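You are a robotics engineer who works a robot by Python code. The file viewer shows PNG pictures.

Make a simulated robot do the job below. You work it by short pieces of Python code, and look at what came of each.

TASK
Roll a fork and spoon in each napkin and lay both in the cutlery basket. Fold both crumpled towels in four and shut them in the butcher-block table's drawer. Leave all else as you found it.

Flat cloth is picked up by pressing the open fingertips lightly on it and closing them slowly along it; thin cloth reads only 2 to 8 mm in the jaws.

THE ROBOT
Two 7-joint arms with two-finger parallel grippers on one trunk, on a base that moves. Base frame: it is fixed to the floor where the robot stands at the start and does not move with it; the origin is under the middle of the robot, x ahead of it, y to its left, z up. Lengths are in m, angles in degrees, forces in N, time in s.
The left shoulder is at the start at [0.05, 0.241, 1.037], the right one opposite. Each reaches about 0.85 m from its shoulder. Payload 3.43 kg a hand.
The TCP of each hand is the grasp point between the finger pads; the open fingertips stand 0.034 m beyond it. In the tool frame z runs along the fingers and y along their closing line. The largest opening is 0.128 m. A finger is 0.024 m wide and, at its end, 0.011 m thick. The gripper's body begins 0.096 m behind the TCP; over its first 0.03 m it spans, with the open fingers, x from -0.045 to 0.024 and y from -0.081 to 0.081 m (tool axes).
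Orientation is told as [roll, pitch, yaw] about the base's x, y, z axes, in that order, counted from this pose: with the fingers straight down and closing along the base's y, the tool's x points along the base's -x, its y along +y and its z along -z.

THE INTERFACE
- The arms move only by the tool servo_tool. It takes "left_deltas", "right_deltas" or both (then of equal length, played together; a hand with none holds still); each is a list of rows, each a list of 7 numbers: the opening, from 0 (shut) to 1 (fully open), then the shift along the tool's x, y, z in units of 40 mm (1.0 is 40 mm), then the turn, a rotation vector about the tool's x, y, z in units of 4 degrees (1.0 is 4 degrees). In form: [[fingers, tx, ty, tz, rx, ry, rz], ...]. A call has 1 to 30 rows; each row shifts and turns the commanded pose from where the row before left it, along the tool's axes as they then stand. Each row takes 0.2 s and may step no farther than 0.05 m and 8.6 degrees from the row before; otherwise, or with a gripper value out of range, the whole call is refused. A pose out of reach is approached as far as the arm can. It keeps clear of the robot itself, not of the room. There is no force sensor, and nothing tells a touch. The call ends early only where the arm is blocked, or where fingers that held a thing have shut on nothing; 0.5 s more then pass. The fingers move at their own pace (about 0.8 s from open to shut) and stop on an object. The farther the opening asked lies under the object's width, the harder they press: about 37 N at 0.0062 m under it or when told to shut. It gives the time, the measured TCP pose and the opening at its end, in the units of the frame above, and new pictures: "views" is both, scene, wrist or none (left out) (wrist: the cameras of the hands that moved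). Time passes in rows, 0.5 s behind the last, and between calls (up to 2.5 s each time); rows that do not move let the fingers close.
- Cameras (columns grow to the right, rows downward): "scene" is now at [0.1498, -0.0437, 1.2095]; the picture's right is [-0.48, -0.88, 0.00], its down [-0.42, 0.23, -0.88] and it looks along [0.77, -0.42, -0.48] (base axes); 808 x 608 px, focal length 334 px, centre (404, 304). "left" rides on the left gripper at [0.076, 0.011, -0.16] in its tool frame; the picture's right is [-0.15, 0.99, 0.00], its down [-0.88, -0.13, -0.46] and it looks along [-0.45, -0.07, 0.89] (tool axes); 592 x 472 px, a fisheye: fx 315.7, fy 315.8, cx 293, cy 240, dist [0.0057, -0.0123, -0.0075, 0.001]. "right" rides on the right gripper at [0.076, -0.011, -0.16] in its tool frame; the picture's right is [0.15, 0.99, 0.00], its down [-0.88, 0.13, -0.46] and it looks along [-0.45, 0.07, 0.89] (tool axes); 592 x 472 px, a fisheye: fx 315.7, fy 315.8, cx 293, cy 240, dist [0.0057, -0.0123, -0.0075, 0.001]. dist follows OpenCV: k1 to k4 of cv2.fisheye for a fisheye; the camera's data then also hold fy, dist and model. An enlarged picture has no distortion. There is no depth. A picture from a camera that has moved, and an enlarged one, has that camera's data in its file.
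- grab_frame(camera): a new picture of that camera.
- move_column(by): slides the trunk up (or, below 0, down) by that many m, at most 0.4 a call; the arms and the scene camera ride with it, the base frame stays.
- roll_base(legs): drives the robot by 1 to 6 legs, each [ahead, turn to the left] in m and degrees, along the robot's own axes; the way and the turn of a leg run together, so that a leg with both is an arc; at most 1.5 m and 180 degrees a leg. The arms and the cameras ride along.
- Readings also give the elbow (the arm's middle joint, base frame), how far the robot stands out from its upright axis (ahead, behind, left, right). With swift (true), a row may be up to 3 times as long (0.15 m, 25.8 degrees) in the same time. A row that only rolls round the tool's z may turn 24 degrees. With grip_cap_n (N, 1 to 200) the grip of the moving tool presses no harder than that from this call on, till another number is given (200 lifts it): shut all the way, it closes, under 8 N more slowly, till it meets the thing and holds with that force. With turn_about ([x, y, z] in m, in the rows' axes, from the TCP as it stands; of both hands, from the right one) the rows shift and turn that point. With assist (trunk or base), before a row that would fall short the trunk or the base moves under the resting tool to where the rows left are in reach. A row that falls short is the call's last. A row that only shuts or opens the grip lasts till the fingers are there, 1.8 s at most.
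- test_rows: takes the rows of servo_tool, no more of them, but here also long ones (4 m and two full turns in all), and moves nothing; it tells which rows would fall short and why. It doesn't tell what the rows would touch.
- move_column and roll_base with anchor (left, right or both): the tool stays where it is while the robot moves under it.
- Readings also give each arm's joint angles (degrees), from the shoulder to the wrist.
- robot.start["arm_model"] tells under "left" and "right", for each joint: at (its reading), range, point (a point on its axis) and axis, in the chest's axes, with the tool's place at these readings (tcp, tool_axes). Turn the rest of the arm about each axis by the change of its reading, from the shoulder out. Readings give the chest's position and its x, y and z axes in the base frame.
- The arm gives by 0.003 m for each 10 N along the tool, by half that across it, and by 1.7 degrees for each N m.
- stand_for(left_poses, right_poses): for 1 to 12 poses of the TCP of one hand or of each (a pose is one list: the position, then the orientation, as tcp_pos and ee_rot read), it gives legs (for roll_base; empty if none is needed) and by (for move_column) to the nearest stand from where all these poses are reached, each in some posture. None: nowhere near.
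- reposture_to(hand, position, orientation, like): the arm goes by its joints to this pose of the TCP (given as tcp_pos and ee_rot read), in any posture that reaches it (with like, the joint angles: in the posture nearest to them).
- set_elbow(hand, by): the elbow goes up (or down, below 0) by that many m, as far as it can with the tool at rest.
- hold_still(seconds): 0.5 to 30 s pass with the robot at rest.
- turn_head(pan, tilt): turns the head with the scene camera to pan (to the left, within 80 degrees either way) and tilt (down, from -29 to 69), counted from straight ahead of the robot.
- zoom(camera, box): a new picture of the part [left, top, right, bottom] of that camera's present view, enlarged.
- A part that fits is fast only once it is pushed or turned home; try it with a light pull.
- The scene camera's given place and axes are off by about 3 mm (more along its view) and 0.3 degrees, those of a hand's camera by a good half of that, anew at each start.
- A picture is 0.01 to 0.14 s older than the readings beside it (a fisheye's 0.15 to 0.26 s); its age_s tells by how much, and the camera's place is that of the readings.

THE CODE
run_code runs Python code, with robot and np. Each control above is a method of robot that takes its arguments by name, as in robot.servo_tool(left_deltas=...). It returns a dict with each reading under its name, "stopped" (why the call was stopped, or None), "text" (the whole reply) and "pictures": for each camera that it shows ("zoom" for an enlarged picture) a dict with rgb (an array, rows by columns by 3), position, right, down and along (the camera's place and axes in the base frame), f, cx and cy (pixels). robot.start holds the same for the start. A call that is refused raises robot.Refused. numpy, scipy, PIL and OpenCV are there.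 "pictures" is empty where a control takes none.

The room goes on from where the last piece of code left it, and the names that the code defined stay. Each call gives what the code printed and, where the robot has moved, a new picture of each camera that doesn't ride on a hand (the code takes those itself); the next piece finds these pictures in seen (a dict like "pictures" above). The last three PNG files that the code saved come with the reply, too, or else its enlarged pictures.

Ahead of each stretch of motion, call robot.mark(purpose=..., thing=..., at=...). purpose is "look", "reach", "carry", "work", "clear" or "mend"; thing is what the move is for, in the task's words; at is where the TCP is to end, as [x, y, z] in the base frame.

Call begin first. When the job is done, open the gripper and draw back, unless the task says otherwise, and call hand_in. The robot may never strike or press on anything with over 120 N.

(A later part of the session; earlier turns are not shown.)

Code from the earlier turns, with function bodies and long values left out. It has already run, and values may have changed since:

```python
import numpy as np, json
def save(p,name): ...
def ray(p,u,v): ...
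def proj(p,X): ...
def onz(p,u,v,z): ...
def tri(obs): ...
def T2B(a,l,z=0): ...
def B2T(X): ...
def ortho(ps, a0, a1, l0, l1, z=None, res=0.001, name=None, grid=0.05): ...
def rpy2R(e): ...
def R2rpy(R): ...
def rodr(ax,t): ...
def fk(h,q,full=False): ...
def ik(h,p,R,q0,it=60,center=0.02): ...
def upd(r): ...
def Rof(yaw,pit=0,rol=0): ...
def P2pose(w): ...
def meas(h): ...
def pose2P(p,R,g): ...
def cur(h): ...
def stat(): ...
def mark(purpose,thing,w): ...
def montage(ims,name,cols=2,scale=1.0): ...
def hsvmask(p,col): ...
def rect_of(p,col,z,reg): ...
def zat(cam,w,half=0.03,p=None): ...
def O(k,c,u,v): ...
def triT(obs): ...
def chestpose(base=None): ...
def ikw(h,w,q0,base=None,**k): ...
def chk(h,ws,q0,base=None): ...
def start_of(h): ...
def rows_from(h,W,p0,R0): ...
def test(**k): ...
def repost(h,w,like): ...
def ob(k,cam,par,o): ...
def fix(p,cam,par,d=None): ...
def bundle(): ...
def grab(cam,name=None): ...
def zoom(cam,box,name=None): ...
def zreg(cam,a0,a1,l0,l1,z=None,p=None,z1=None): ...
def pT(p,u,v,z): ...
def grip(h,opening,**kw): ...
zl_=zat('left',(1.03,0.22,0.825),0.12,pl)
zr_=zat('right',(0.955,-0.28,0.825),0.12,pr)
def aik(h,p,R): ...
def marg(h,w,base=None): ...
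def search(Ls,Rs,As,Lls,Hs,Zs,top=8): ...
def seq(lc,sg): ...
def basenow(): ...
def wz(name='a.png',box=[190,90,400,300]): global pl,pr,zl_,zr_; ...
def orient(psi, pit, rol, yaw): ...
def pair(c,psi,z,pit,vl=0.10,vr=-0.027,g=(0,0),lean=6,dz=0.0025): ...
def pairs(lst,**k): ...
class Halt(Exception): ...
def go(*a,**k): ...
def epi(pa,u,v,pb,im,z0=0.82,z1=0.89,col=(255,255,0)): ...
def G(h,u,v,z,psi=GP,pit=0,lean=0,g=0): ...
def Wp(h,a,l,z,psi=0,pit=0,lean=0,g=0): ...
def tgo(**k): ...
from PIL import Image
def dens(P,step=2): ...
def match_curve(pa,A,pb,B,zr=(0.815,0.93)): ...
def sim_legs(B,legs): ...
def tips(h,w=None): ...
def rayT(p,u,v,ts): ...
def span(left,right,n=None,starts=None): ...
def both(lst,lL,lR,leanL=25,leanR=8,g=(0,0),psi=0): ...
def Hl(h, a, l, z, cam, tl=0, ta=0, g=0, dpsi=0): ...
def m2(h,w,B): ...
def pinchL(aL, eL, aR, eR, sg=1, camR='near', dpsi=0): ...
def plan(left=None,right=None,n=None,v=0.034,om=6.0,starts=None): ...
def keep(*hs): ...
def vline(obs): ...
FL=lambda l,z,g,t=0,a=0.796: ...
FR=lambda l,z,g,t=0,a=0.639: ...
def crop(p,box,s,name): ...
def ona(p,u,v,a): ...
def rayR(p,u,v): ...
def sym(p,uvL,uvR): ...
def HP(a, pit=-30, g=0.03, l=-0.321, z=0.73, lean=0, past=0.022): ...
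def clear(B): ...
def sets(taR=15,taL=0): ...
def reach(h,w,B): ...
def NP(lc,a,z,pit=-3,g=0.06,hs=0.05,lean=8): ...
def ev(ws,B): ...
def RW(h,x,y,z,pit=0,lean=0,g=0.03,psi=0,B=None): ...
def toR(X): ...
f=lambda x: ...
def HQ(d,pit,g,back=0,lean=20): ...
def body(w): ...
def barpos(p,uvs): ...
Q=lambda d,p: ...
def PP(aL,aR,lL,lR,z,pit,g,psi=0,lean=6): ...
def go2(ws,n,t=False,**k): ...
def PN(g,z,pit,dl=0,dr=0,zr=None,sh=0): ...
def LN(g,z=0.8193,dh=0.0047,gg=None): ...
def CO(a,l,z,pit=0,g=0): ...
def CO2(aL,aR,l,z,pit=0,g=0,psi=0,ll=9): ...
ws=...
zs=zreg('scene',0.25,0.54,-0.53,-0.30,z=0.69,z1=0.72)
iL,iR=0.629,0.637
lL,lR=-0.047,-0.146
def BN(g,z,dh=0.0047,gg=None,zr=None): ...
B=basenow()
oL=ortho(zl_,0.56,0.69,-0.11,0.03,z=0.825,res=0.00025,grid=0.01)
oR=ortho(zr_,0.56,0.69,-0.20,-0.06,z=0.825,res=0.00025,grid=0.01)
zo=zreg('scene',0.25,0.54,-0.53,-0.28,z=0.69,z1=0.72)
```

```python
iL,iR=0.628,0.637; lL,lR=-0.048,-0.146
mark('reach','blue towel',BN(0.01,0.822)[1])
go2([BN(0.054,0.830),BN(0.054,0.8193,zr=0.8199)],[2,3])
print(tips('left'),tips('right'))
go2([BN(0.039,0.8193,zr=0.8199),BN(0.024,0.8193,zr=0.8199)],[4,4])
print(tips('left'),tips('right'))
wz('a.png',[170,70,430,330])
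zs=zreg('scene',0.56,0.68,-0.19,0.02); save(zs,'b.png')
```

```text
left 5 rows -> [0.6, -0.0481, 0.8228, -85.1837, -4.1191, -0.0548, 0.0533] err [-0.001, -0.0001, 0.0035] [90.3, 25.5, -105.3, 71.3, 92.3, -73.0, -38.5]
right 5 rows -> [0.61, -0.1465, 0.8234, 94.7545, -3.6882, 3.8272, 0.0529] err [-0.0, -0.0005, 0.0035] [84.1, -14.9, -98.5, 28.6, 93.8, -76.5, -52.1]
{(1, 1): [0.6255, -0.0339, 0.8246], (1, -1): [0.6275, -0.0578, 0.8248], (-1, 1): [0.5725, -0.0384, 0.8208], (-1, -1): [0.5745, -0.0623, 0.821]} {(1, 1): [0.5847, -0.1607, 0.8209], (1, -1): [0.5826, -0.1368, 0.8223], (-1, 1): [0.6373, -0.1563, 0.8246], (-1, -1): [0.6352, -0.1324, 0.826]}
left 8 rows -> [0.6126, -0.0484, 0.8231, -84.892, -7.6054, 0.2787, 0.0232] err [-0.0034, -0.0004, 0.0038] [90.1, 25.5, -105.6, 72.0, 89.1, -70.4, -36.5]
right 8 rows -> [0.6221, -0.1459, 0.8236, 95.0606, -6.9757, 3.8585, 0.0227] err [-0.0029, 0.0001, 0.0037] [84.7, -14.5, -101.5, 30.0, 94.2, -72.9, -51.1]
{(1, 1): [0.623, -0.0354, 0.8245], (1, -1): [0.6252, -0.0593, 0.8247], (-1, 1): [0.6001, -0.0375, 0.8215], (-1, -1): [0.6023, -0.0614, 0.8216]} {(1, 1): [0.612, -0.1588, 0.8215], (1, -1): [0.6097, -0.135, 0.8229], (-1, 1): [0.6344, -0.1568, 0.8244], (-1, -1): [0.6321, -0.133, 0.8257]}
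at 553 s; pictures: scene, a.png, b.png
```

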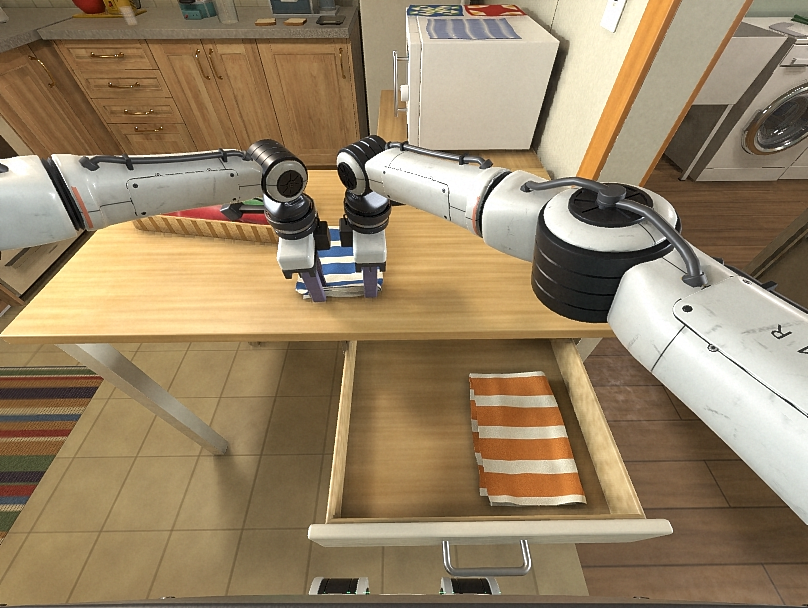

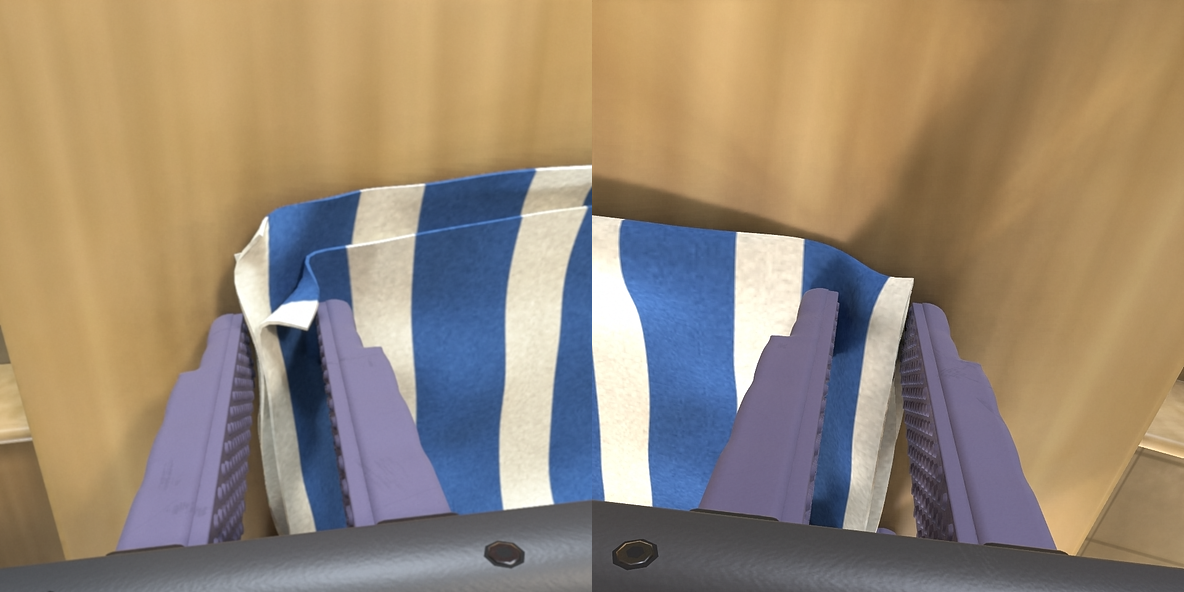

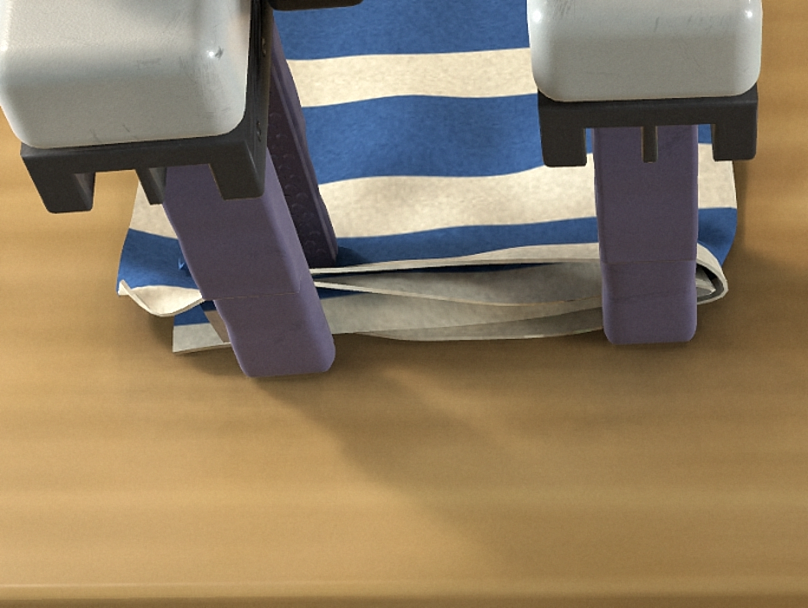

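```python
za=zoom('scene',[295,275,345,312]); zb=zoom('scene',[340,272,390,309]); montage([za,zb],'a.png')
wz('b.png',[245,160,335,290])
```

```text
at 553 s; pictures: a.png, b.png
```

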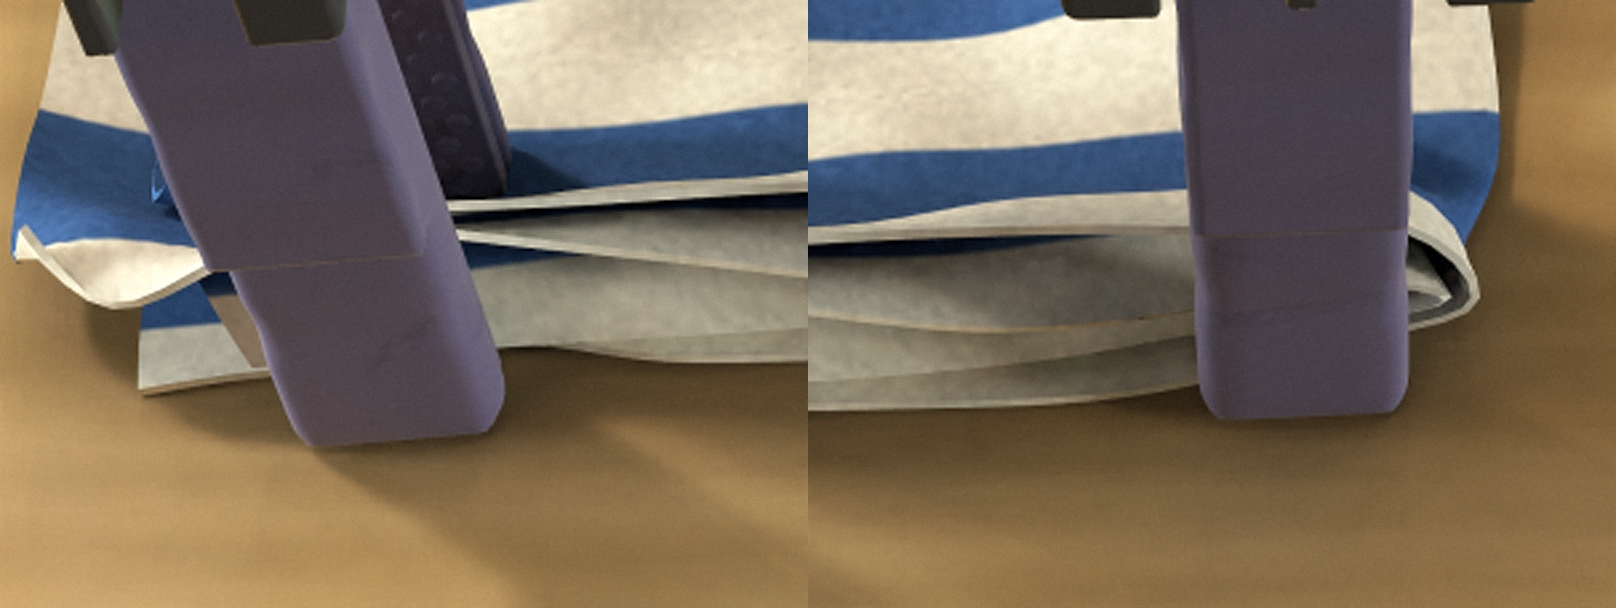

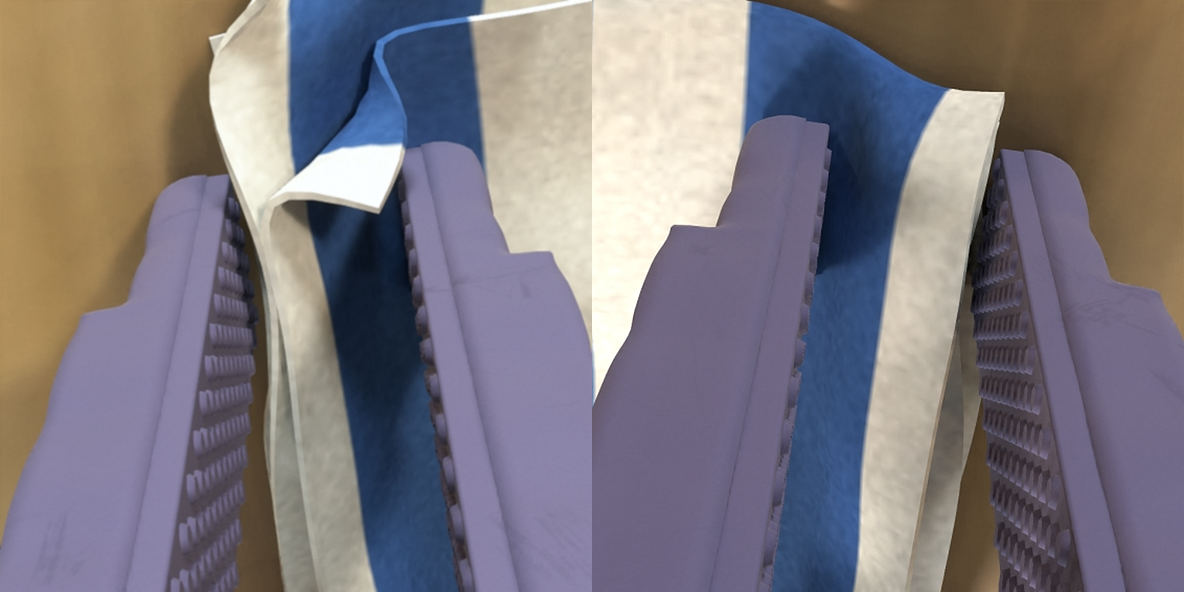

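```python
w1=(Wp('left',iL-0.008,lL,0.8195,5,-9,0.5,0.014),Wp('right',iR-0.008,lR,0.820,5,-9,3.5,0.014))
w2=(Wp('left',iL-0.005,lL,0.8215,5,-9,0.5,0),Wp('right',iR-0.005,lR,0.8225,5,-9,3.5,0))
go2([w1,w2],[3,3]); grip(['left','right'],0)
mark('carry','blue towel',CO(0.30,-0.22,0.706,4)[1])
w3=(Wp('left',0.615,-0.049,0.85,5,-6,2,0),Wp('right',0.624,-0.147,0.85,5,-6,4,0))
w4=(Wp('left',0.585,-0.055,0.90,3,-3,4,0),Wp('right',0.591,-0.1535,0.90,3,-3,5,0))
go2([w3,w4],[2,3])
wz('a.png',[130,40,470,380])
zs=zreg('scene',0.55,0.75,-0.20,0.02,z1=0.92); save(zs,'c.png')
```

```text
left 6 rows -> [0.6218, -0.0489, 0.8237, -85.1501, -9.3257, 0.0864, 0.0038] err [-0.0012, -0.0009, 0.0022] [90.1, 25.6, -105.5, 72.1, 87.7, -69.2, -36.4]
right 6 rows -> [0.6316, -0.1453, 0.8241, 95.0973, -8.6328, 4.332, 0.0061] err [-0.0004, 0.0007, 0.0016] [84.7, -14.2, -101.5, 30.3, 93.3, -71.3, -51.0]
grip [0.0038, 0.0061]
left 5 rows -> [0.5848, -0.0557, 0.9001, -86.9869, -3.2937, -3.7379, 0.0038] err [-0.0002, -0.0007, 0.0001] [96.7, 29.9, -100.8, 77.9, 97.3, -79.0, -39.3]
right 5 rows -> [0.5915, -0.1536, 0.9003, 93.03, -3.03, 4.9746, 0.0061] err [0.0005, -0.0001, 0.0003] [92.6, -5.8, -95.9, 46.9, 96.9, -81.4, -41.6]
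at 557 s; pictures: scene, a.png, c.png
```

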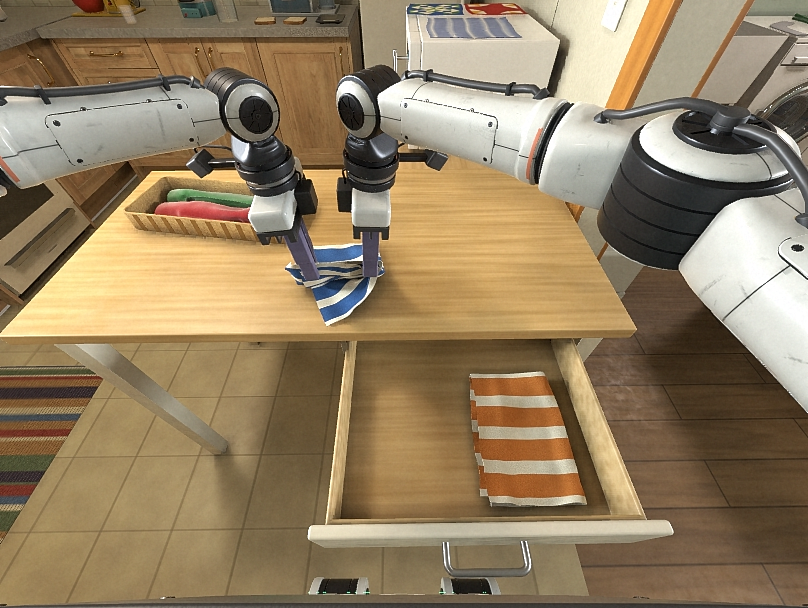

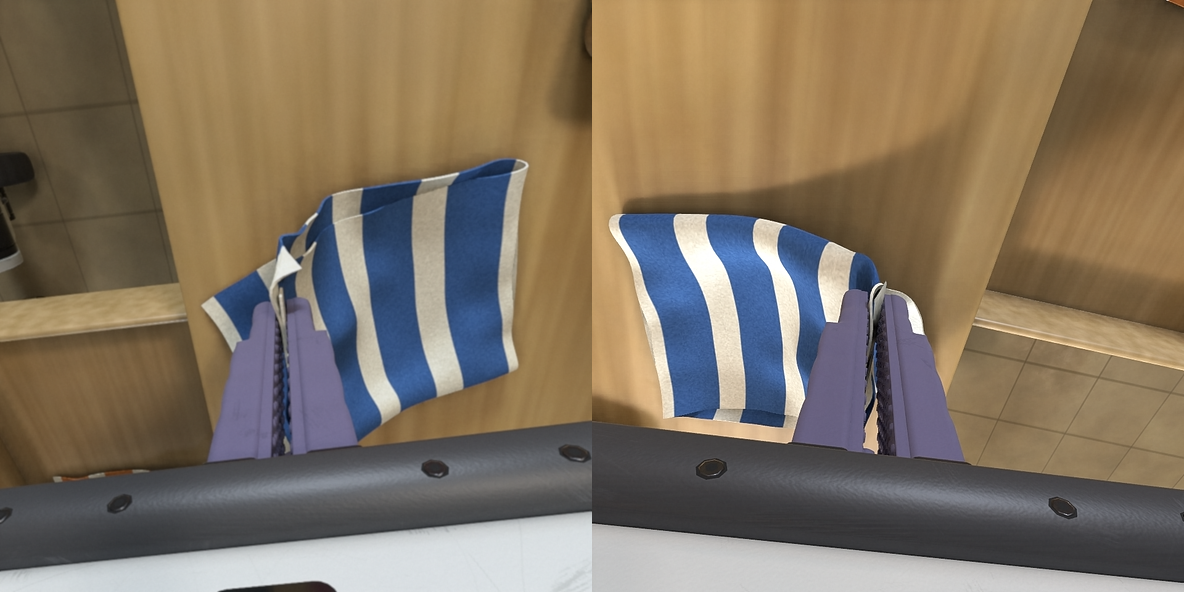

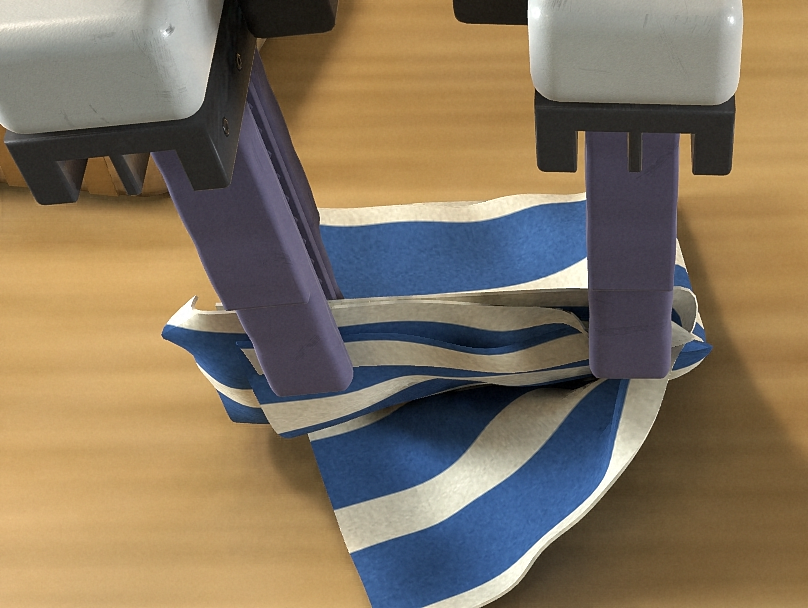

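```python
zs=zoom('scene',[275,235,405,333],'a.png')
wz('b.png',[235,150,345,290])
```

```text
at 557 s; pictures: a.png, b.png
```

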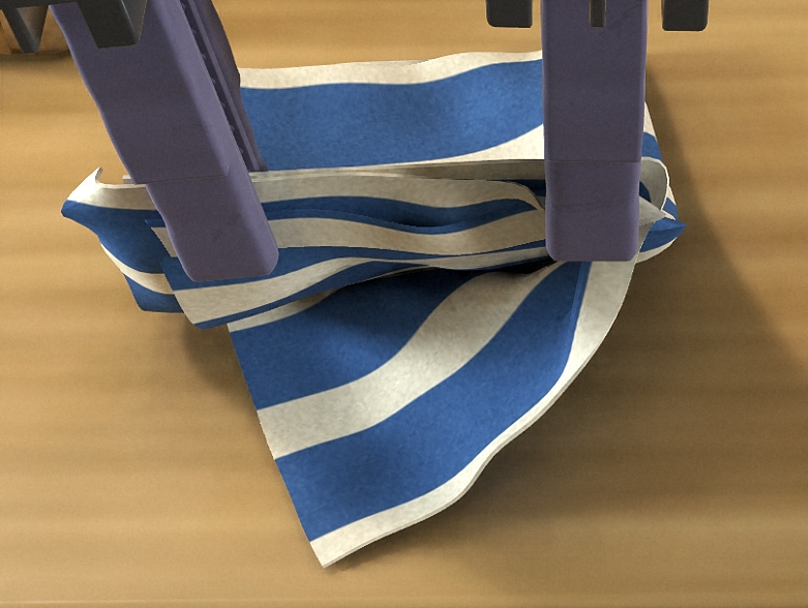

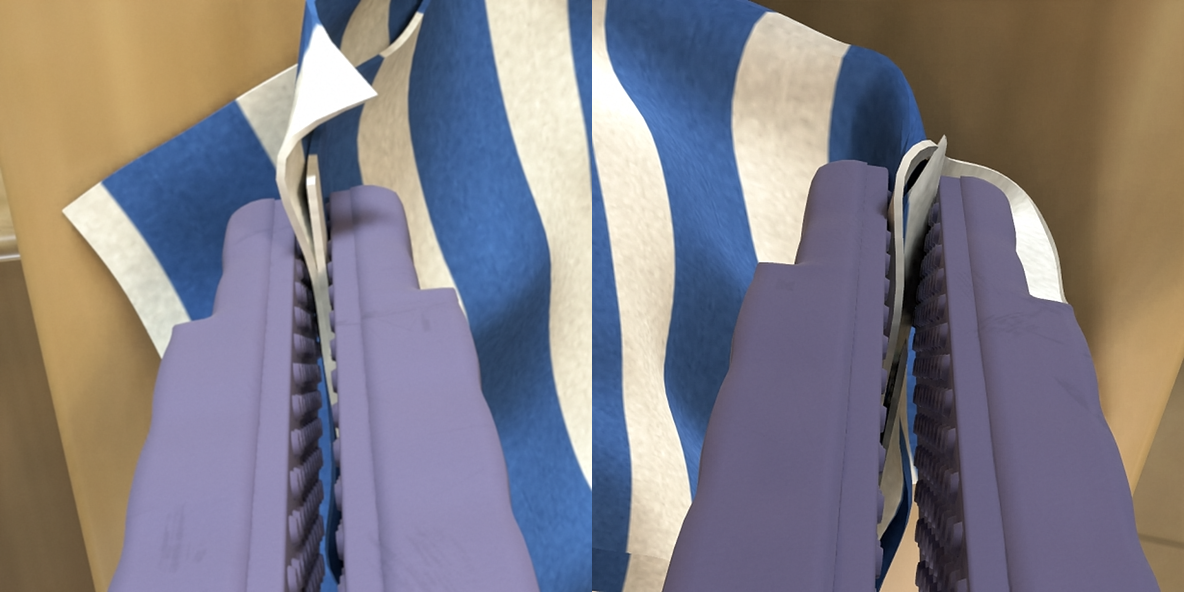

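```python
def BL2(a,l,z,pit=-4,g=0,psi=2,da=0.004): return Wp('left',a,l+0.0492,z,psi,pit,1.5,g),Wp('right',a+da,l-0.0492,z,psi,pit,4,g)
ws=[BL2(0.578,-0.118,0.864,-3),BL2(0.562,-0.130,0.842,-4),BL2(0.536,-0.134,0.837,-6,psi=0,da=0.0)]
mark('mend','blue towel',ws[-1][1])
go2(ws,[3,3,4])
wz('a.png',[130,40,470,380])
zs=zreg('scene',0.48,0.66,-0.24,-0.02,z1=0.85); save(zs,'c.png')
```

```text
left 10 rows -> [0.5356, -0.0849, 0.8374, -89.8282, -5.8025, -1.6913, 0.0038] err [-0.0004, -0.0001, 0.0004] [92.9, 30.0, -105.9, 92.0, 87.5, -71.3, -26.5]
right 10 rows -> [0.5358, -0.1827, 0.8372, 89.9013, -5.693, 4.01, 0.0061] err [-0.0002, 0.0005, 0.0002] [90.7, 6.0, -103.8, 74.8, 90.4, -71.2, -21.6]
at 560 s; pictures: scene, a.png, c.png
```

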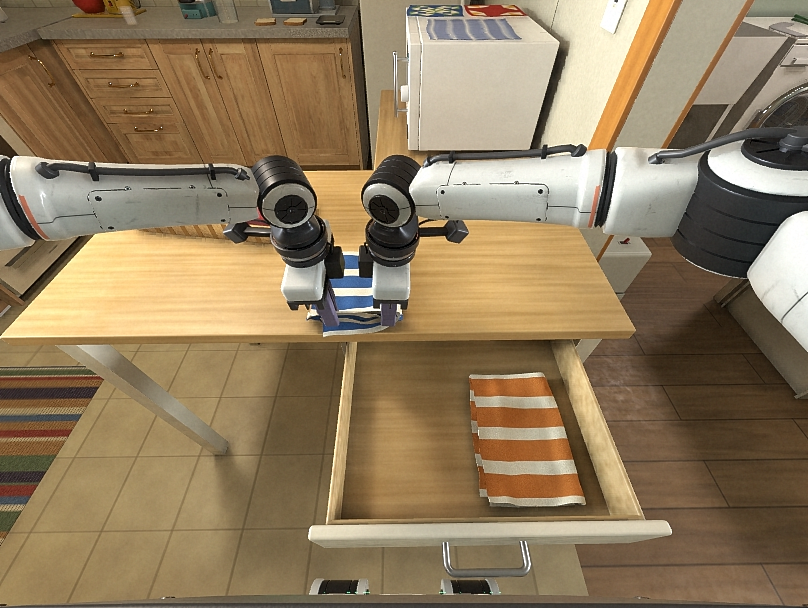

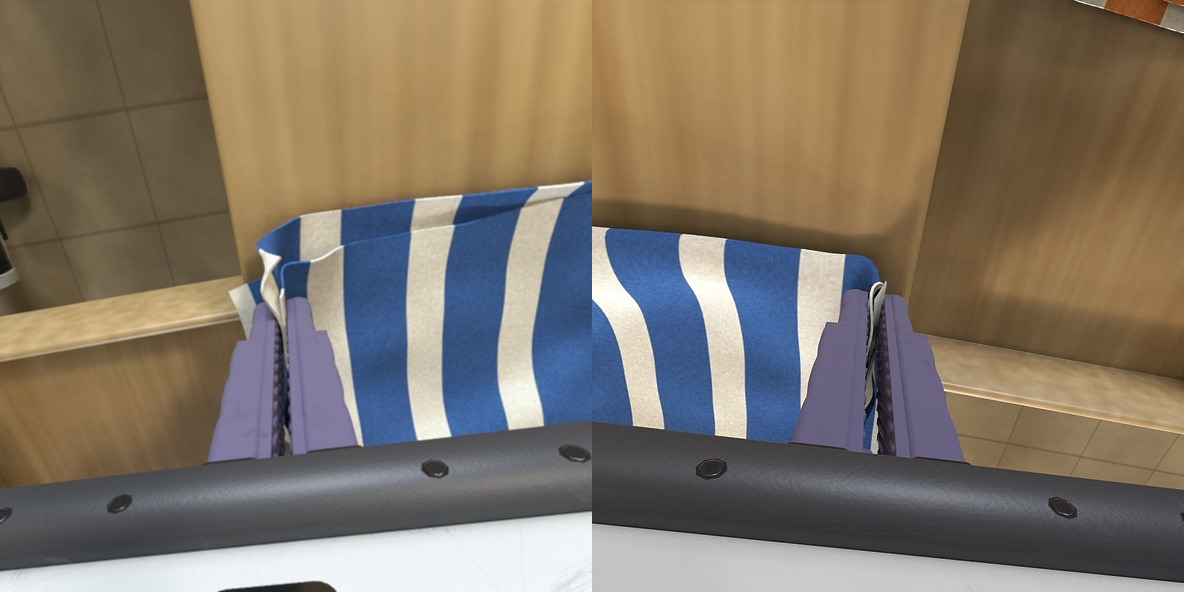

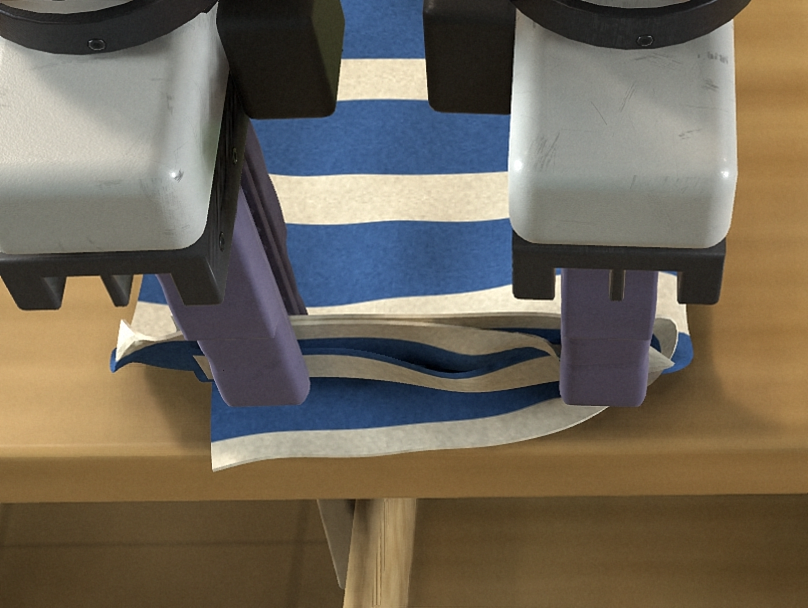

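```python
def TW2(th,g,ai=0.536,zi=0.8238,lL=-0.089,lR=-0.186,gg=None,aiR=None):
    t=np.radians(th); gg=g if gg is None else gg; aiR=aiR or ai
    return Wp('left',ai-g/2*np.cos(t),lL,zi-g/2*np.sin(t),0,-th,1.5,gg),Wp('right',aiR-g/2*np.cos(t),lR,zi-g/2*np.sin(t)+0.0005,0,-th,4,gg)
ws=[BL2(0.523,-0.134,0.836,-6,psi=0,da=0.0),TW2(6,0.03,0.528,0.839,-0.086,-0.184),TW2(8,0.06,0.534,0.838),TW2(20,0.06,0.536,0.830),TW2(35,0.06)]
mark('mend','blue towel',ws[-1][1])
go2(ws+[TW2(35,0.036),TW2(8,0.03),TW2(8,0.01)],[2,2,2,3,4,1,3,1],t=True)
go2(ws,[2,2,2,3,4])
wz('a.png',[150,50,450,350])
zs=zreg('scene',0.46,0.60,-0.24,-0.02,z=0.79,z1=0.85); save(zs,'c.png')
```

```text
20 rows: every row is in reach
left 13 rows -> [0.5107, -0.0895, 0.8074, -89.765, -35.1946, -1.5475, 0.0599] err [-0.0008, -0.0005, 0.0008] [87.6, 34.5, -116.8, 121.0, 35.2, -70.7, 14.9]
right 13 rows -> [0.5117, -0.1867, 0.8072, 89.9371, -35.0452, 3.7432, 0.0601] err [0.0003, -0.0007, 0.0001] [90.9, 6.9, -117.8, 105.1, 45.3, -69.5, 23.3]
at 563 s; pictures: scene, a.png, c.png
```

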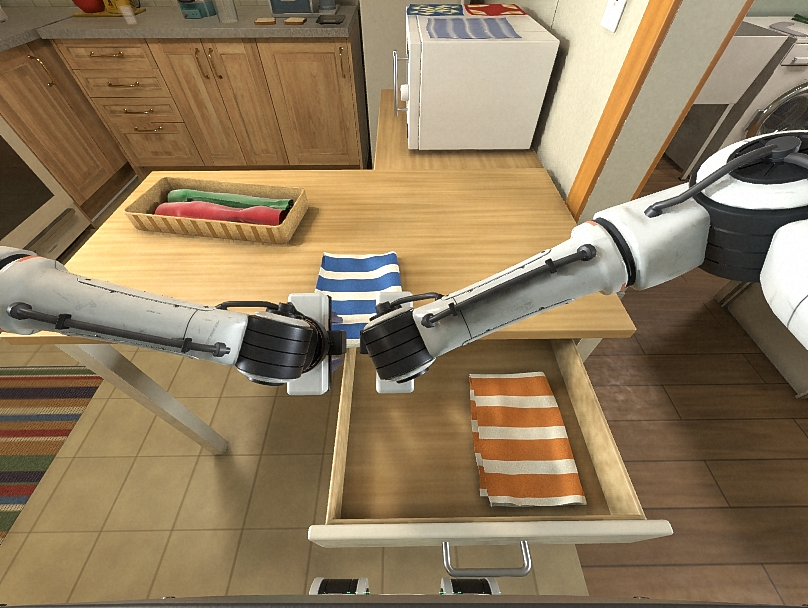

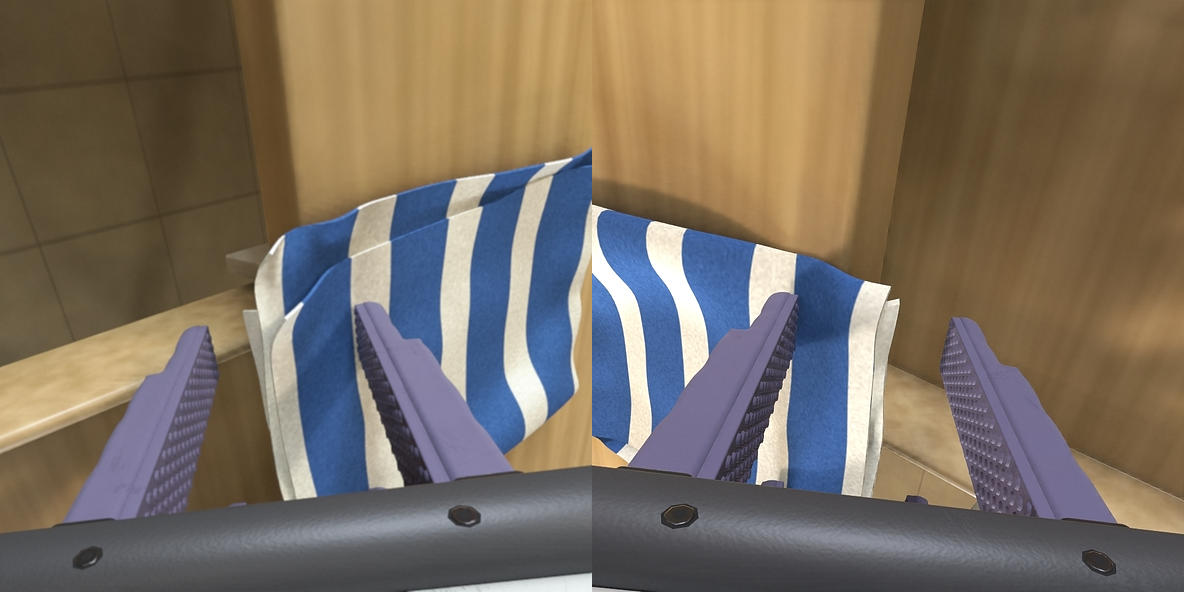

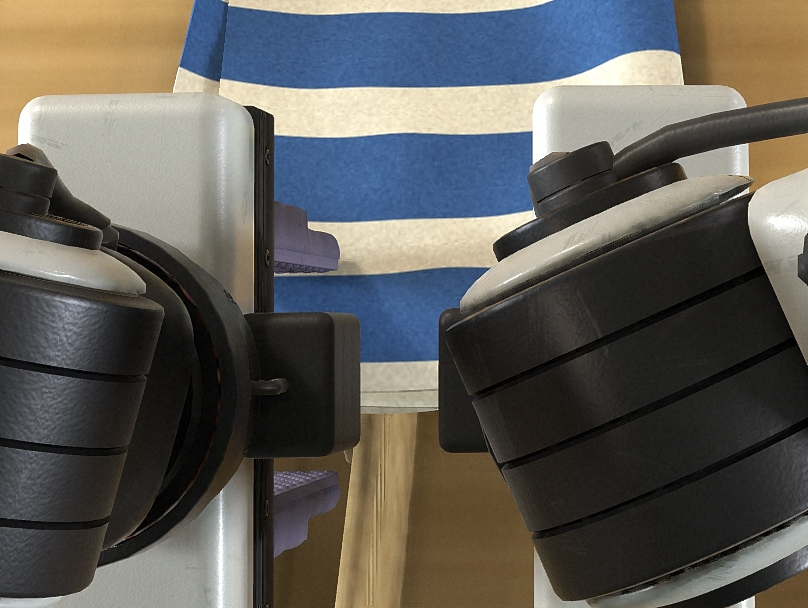

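```python
for zz in (0.825,0.815,0.805,0.795):
    print(zz,'scene',pT(zs,400,413,zz),'left',pT(zl_,245,310,zz),pT(zl_,278,490,zz),'right',pT(zr_,898-592,299,zz),pT(zr_,873-592,495,zz))
print(tips('left'),tips('right'))
```

```text
0.825 scene [ 0.4844 -0.1234  0.825 ] left [ 0.4858 -0.0619  0.825 ] [ 0.4855 -0.1437  0.825 ] right [ 0.4919 -0.2125  0.825 ] [ 0.4865 -0.1253  0.825 ]
0.815 scene [ 0.4909 -0.1217  0.815 ] left [ 0.4912 -0.0658  0.815 ] [ 0.4909 -0.1532  0.815 ] right [ 0.4975 -0.2083  0.815 ] [ 0.4917 -0.1149  0.815 ]
0.805 scene [ 0.4974 -0.12    0.805 ] left [ 0.4965 -0.0697  0.805 ] [ 0.4963 -0.1627  0.805 ] right [ 0.5031 -0.2041  0.805 ] [ 0.4969 -0.1045  0.805 ]
0.795 scene [ 0.5039 -0.1183  0.795 ] left [ 0.5019 -0.0736  0.795 ] [ 0.5016 -0.1722  0.795 ] right [ 0.5087 -0.1999  0.795 ] [ 0.5022 -0.0941  0.795 ]
{(1, 1): [0.5353, -0.0774, 0.8244], (1, -1): [0.535, -0.1014, 0.825], (-1, 1): [0.4863, -0.0776, 0.7899], (-1, -1): [0.486, -0.1016, 0.7905]} {(1, 1): [0.4875, -0.1986, 0.7893], (1, -1): [0.4867, -0.1747, 0.7906], (-1, 1): [0.5367, -0.1987, 0.8238], (-1, -1): [0.5359, -0.1747, 0.8251]}
at 563 s; pictures: none, as the robot has not moved
```

```python
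ws=[TW2(35,0.040),TW2(22,0.033,zi=0.824),TW2(10,0.026,zi=0.8245)]
mark('mend','blue towel',TW2(6,0.004)[1])
go2(ws,[4,4,4])
wz('a.png',[170,70,430,330])
zs=zreg('scene',0.48,0.58,-0.24,-0.02,z=0.80,z1=0.87); save(zs,'c.png')
```

```text
left 12 rows -> [0.5218, -0.0892, 0.8226, -90.0474, -10.1957, -1.431, 0.025] err [-0.0014, -0.0002, 0.0004] [94.0, 31.1, -109.8, 99.7, 80.7, -67.2, -18.1]
right 12 rows -> [0.5225, -0.1864, 0.8225, 90.122, -10.0693, 3.8813, 0.0259] err [-0.0007, -0.0004, -0.0002] [91.8, 8.2, -107.2, 83.9, 84.3, -67.1, -13.1]
at 566 s; pictures: scene, a.png, c.png
```

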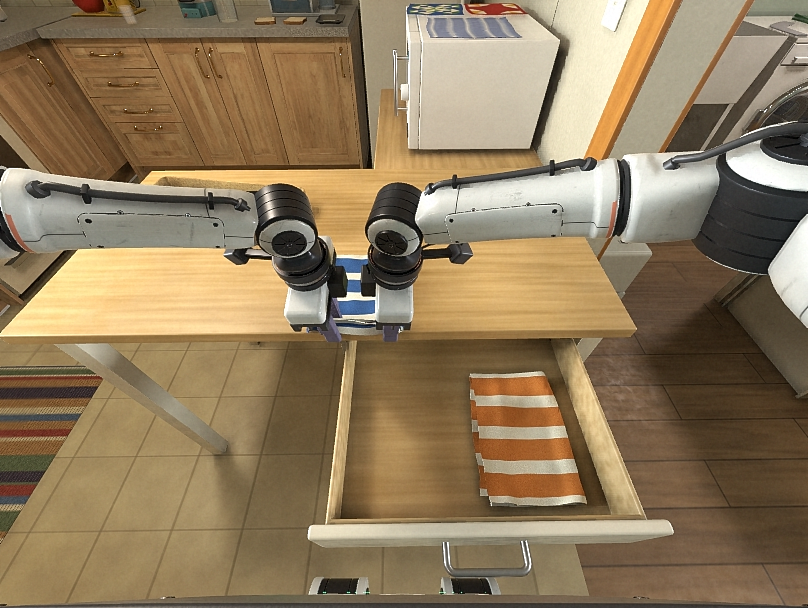

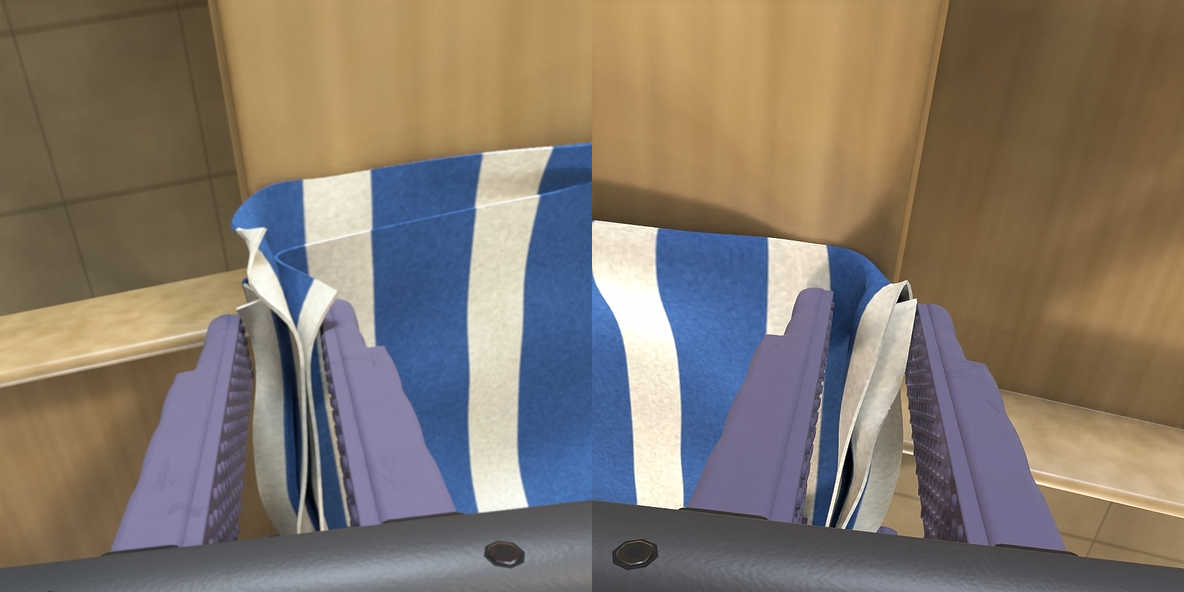

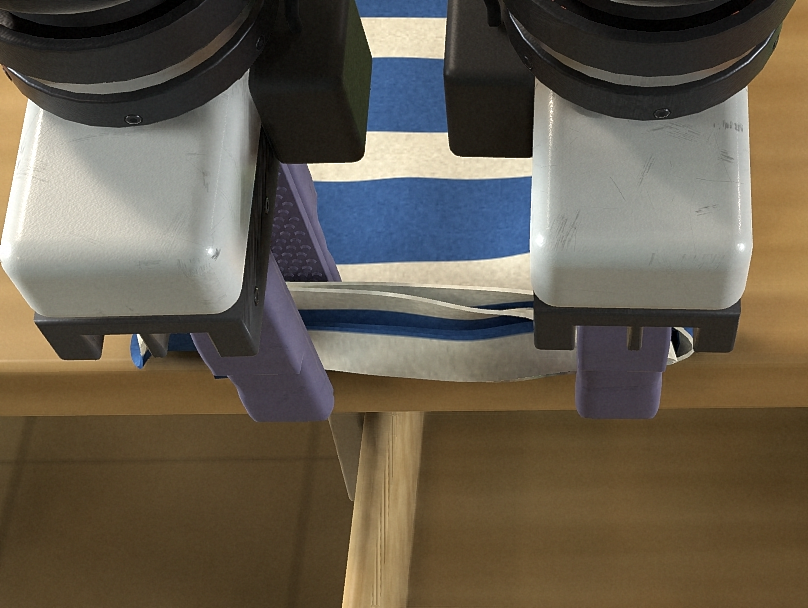

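```python
go2([TW2(9,0.014,zi=0.8262),TW2(7,0.005,zi=0.8265,gg=0)],[3,3]); grip(['left','right'],0)
mark('carry','blue towel',CO(0.32,-0.22,0.706,4)[1])
def CB(a,l,z,pit=0,g=0,ll=4,lr=5,da=0): return Wp('left',a+da/2,l+0.0485,z,0,pit,ll,g),Wp('right',a-da/2,l-0.0485,z,0,pit,lr,g)
go2([CB(0.528,-0.138,0.86,-5,0,2.5,4),CB(0.515,-0.145,0.915,-2)],[2,3])
wz('a.png',[130,40,470,380])
zs=zreg('scene',0.48,0.70,-0.24,-0.03,z1=0.93); save(zs,'c.png')
```

```text
left 6 rows -> [0.5325, -0.0902, 0.8293, -90.0937, -6.8941, -1.7237, 0.0052] err [-0.001, -0.0012, 0.0031] [93.6, 29.5, -107.9, 93.4, 86.5, -69.3, -24.5]
right 6 rows -> [0.533, -0.1864, 0.8269, 90.0022, -7.0825, 4.0311, 0.0083] err [-0.0005, -0.0004, 0.0002] [90.9, 7.1, -105.2, 77.6, 88.8, -69.3, -19.5]
grip [0.0052, 0.0083]
left 5 rows -> [0.5139, -0.0971, 0.9156, -89.7708, -1.8118, -4.0948, 0.0052] err [-0.0011, -0.0006, 0.0006] [100.3, 31.4, -101.3, 94.0, 98.7, -79.1, -27.8]
right 5 rows -> [0.5146, -0.1936, 0.9149, 90.0327, -1.9902, 4.804, 0.0045] err [-0.0004, -0.0001, -0.0001] [98.3, 10.0, -99.0, 79.7, 99.4, -78.9, -22.4]
at 570 s; pictures: scene, a.png, c.png
```

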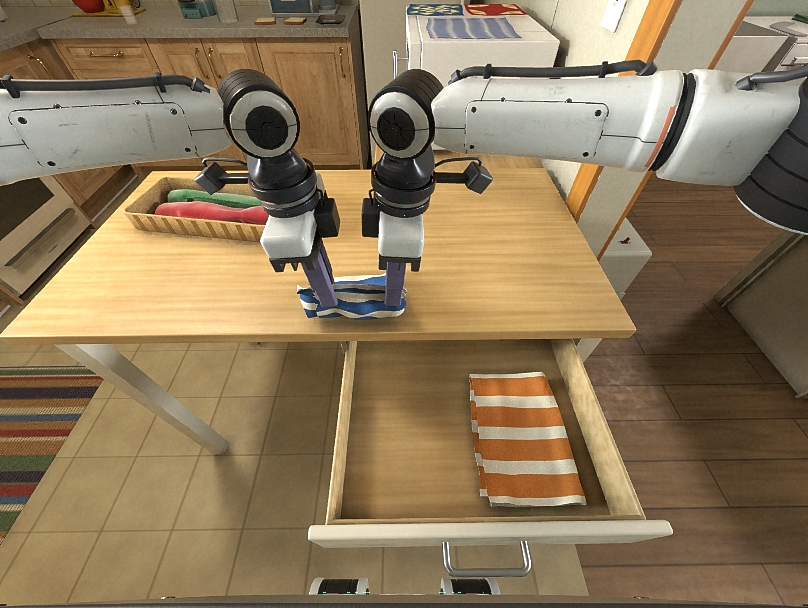

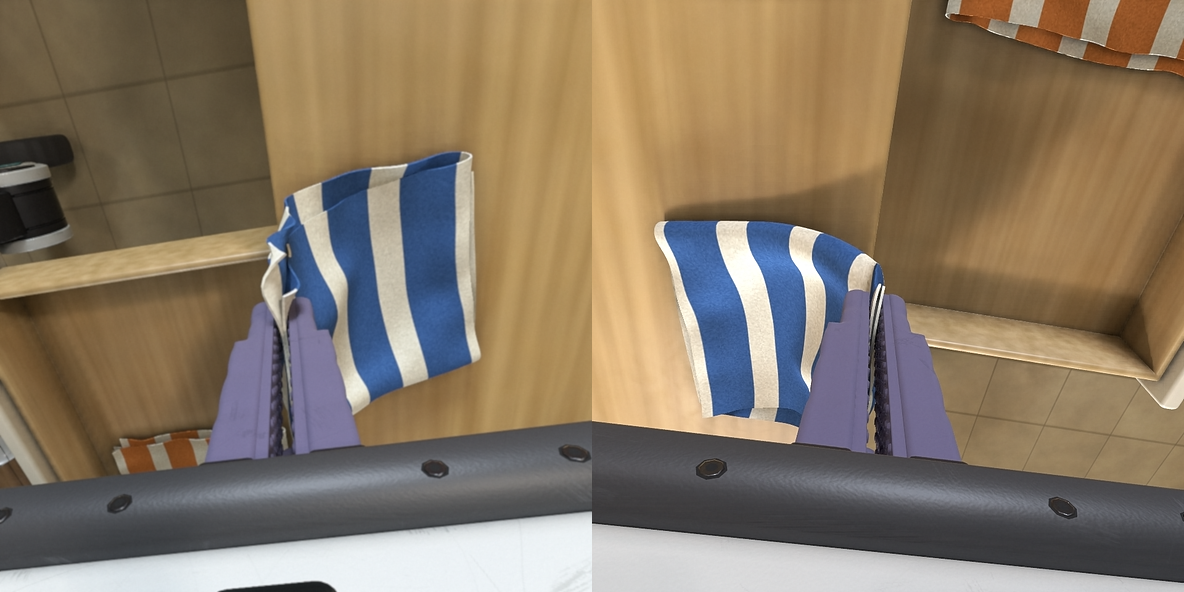

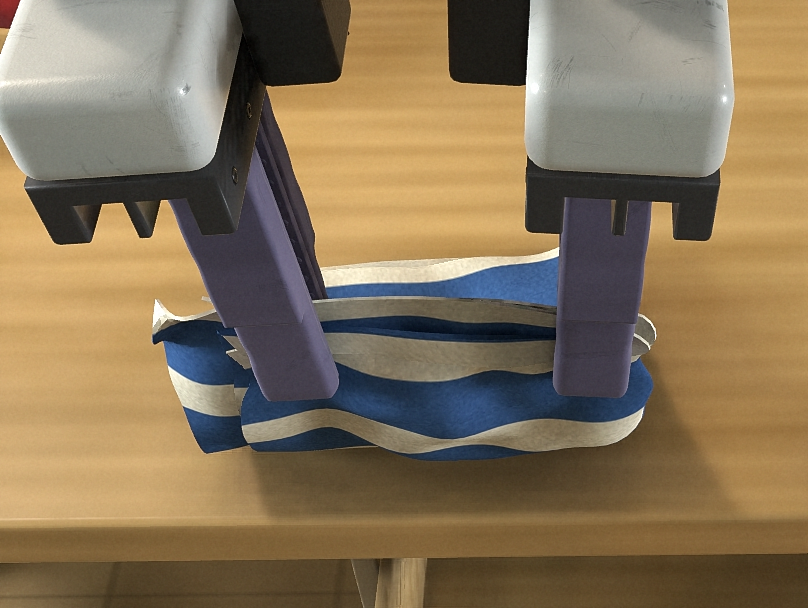

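```python
ws=[CB(0.508,-0.160,0.98,-1),CB(0.498,-0.190,1.015),CB(0.499,-0.222,0.99),CB(0.508,-0.229,0.912)]
mark('carry','blue towel',CB(0.315,-0.229,0.706,4)[1])
go2(ws+[CB(0.51,-0.229,0.87),CB(0.41,-0.229,0.83,2),CB(0.31,-0.229,0.706,4),CB(0.28,-0.229,0.715,6,0.026)],[3,3,3,4,2,4,4,1],t=True)
go2(ws,[3,3,3,5])
wz('a.png',[130,40,470,380])
zs=zreg('scene',0.45,0.56,-0.32,-0.11,z=0.69,z1=0.93); save(zs,'c.png')
```

```text
24 rows: every row is in reach
left 14 rows -> [0.5073, -0.1811, 0.9118, -89.7064, 0.0788, -4.1005, 0.0052] err [-0.0007, -0.0006, -0.0002] [100.2, 17.2, -101.8, 85.2, 102.2, -78.5, -22.9]
right 14 rows -> [0.5071, -0.2775, 0.9123, 89.8997, -0.0082, 4.7, 0.0045] err [-0.0009, -0.0, 0.0003] [98.7, 23.8, -99.7, 89.1, 100.3, -79.9, -26.9]
at 575 s; pictures: scene, a.png, c.png
```

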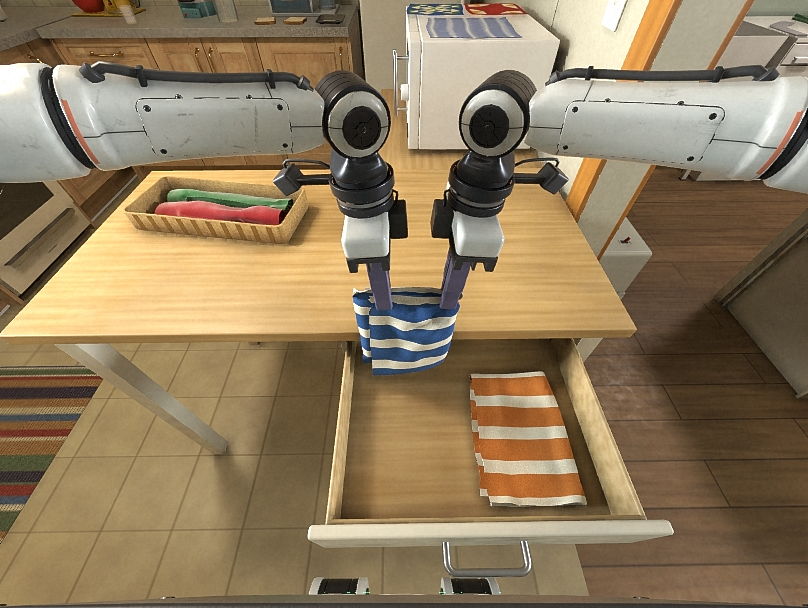

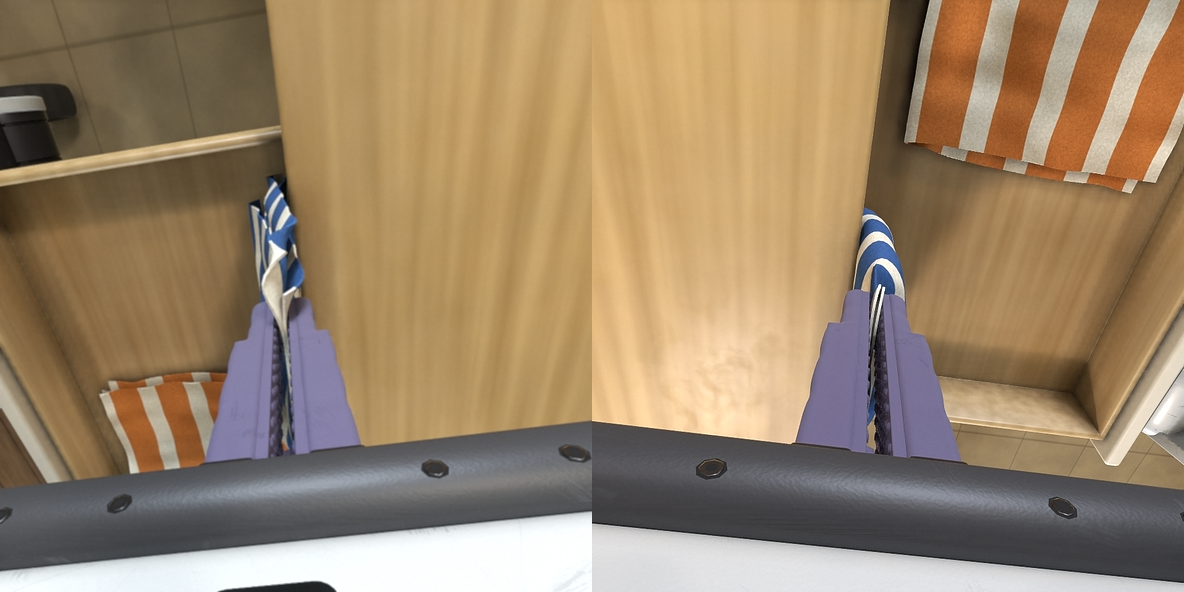

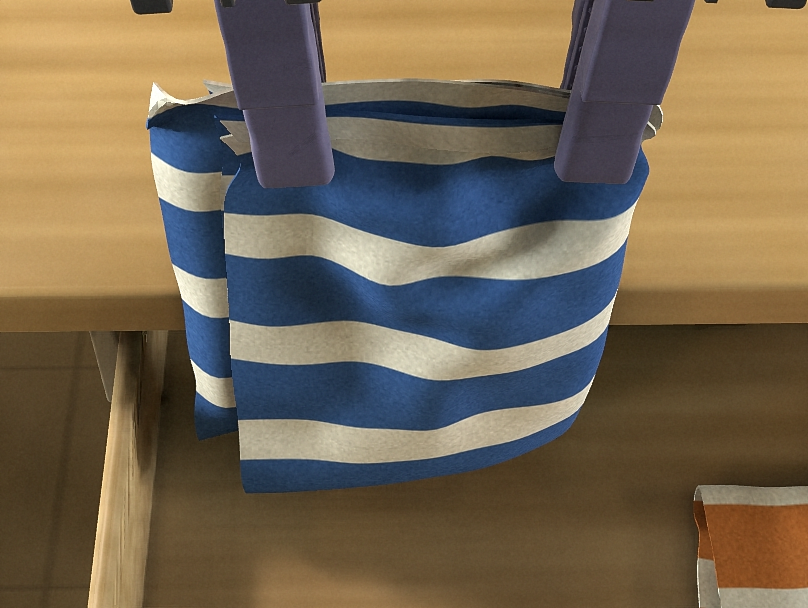

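```python
print(triT([(zs,246,492),(zl_,250,202)]),triT([(zs,200,439),(zl_,268,177)]))
```

```text
([0.4854, -0.1514, 0.7251], [0.0002, 0.0002]) ([0.5042, -0.1325, 0.736], [0.0004, 0.0004])
at 575 s; pictures: none, as the robot has not moved
```

```python
ws=[CB(0.511,-0.229,0.890,-1),CB(0.490,-0.229,0.877,-1),CB(0.438,-0.229,0.865,0),CB(0.405,-0.229,0.838,2)]
mark('carry','blue towel',CB(0.306,-0.229,0.708,4)[1])
go2(ws,[3,2,3,2])
wz('a.png',[200,70,460,330])
zs=zreg('scene',0.38,0.54,-0.32,-0.11,z=0.69,z1=0.85); save(zs,'c.png')
```

```text
left 10 rows -> [0.404, -0.1807, 0.8379, -89.9465, 2.0911, -4.0046, 0.0052] err [-0.001, -0.0002, -0.0001] [95.3, 20.8, -107.3, 106.5, 93.0, -70.0, -4.9]
right 10 rows -> [0.4034, -0.2769, 0.8381, 89.7752, 2.0738, 4.8114, 0.0043] err [-0.0016, 0.0006, 0.0001] [93.1, 29.0, -105.2, 110.7, 90.7, -71.9, -9.7]
at 577 s; pictures: scene, a.png, c.png
```

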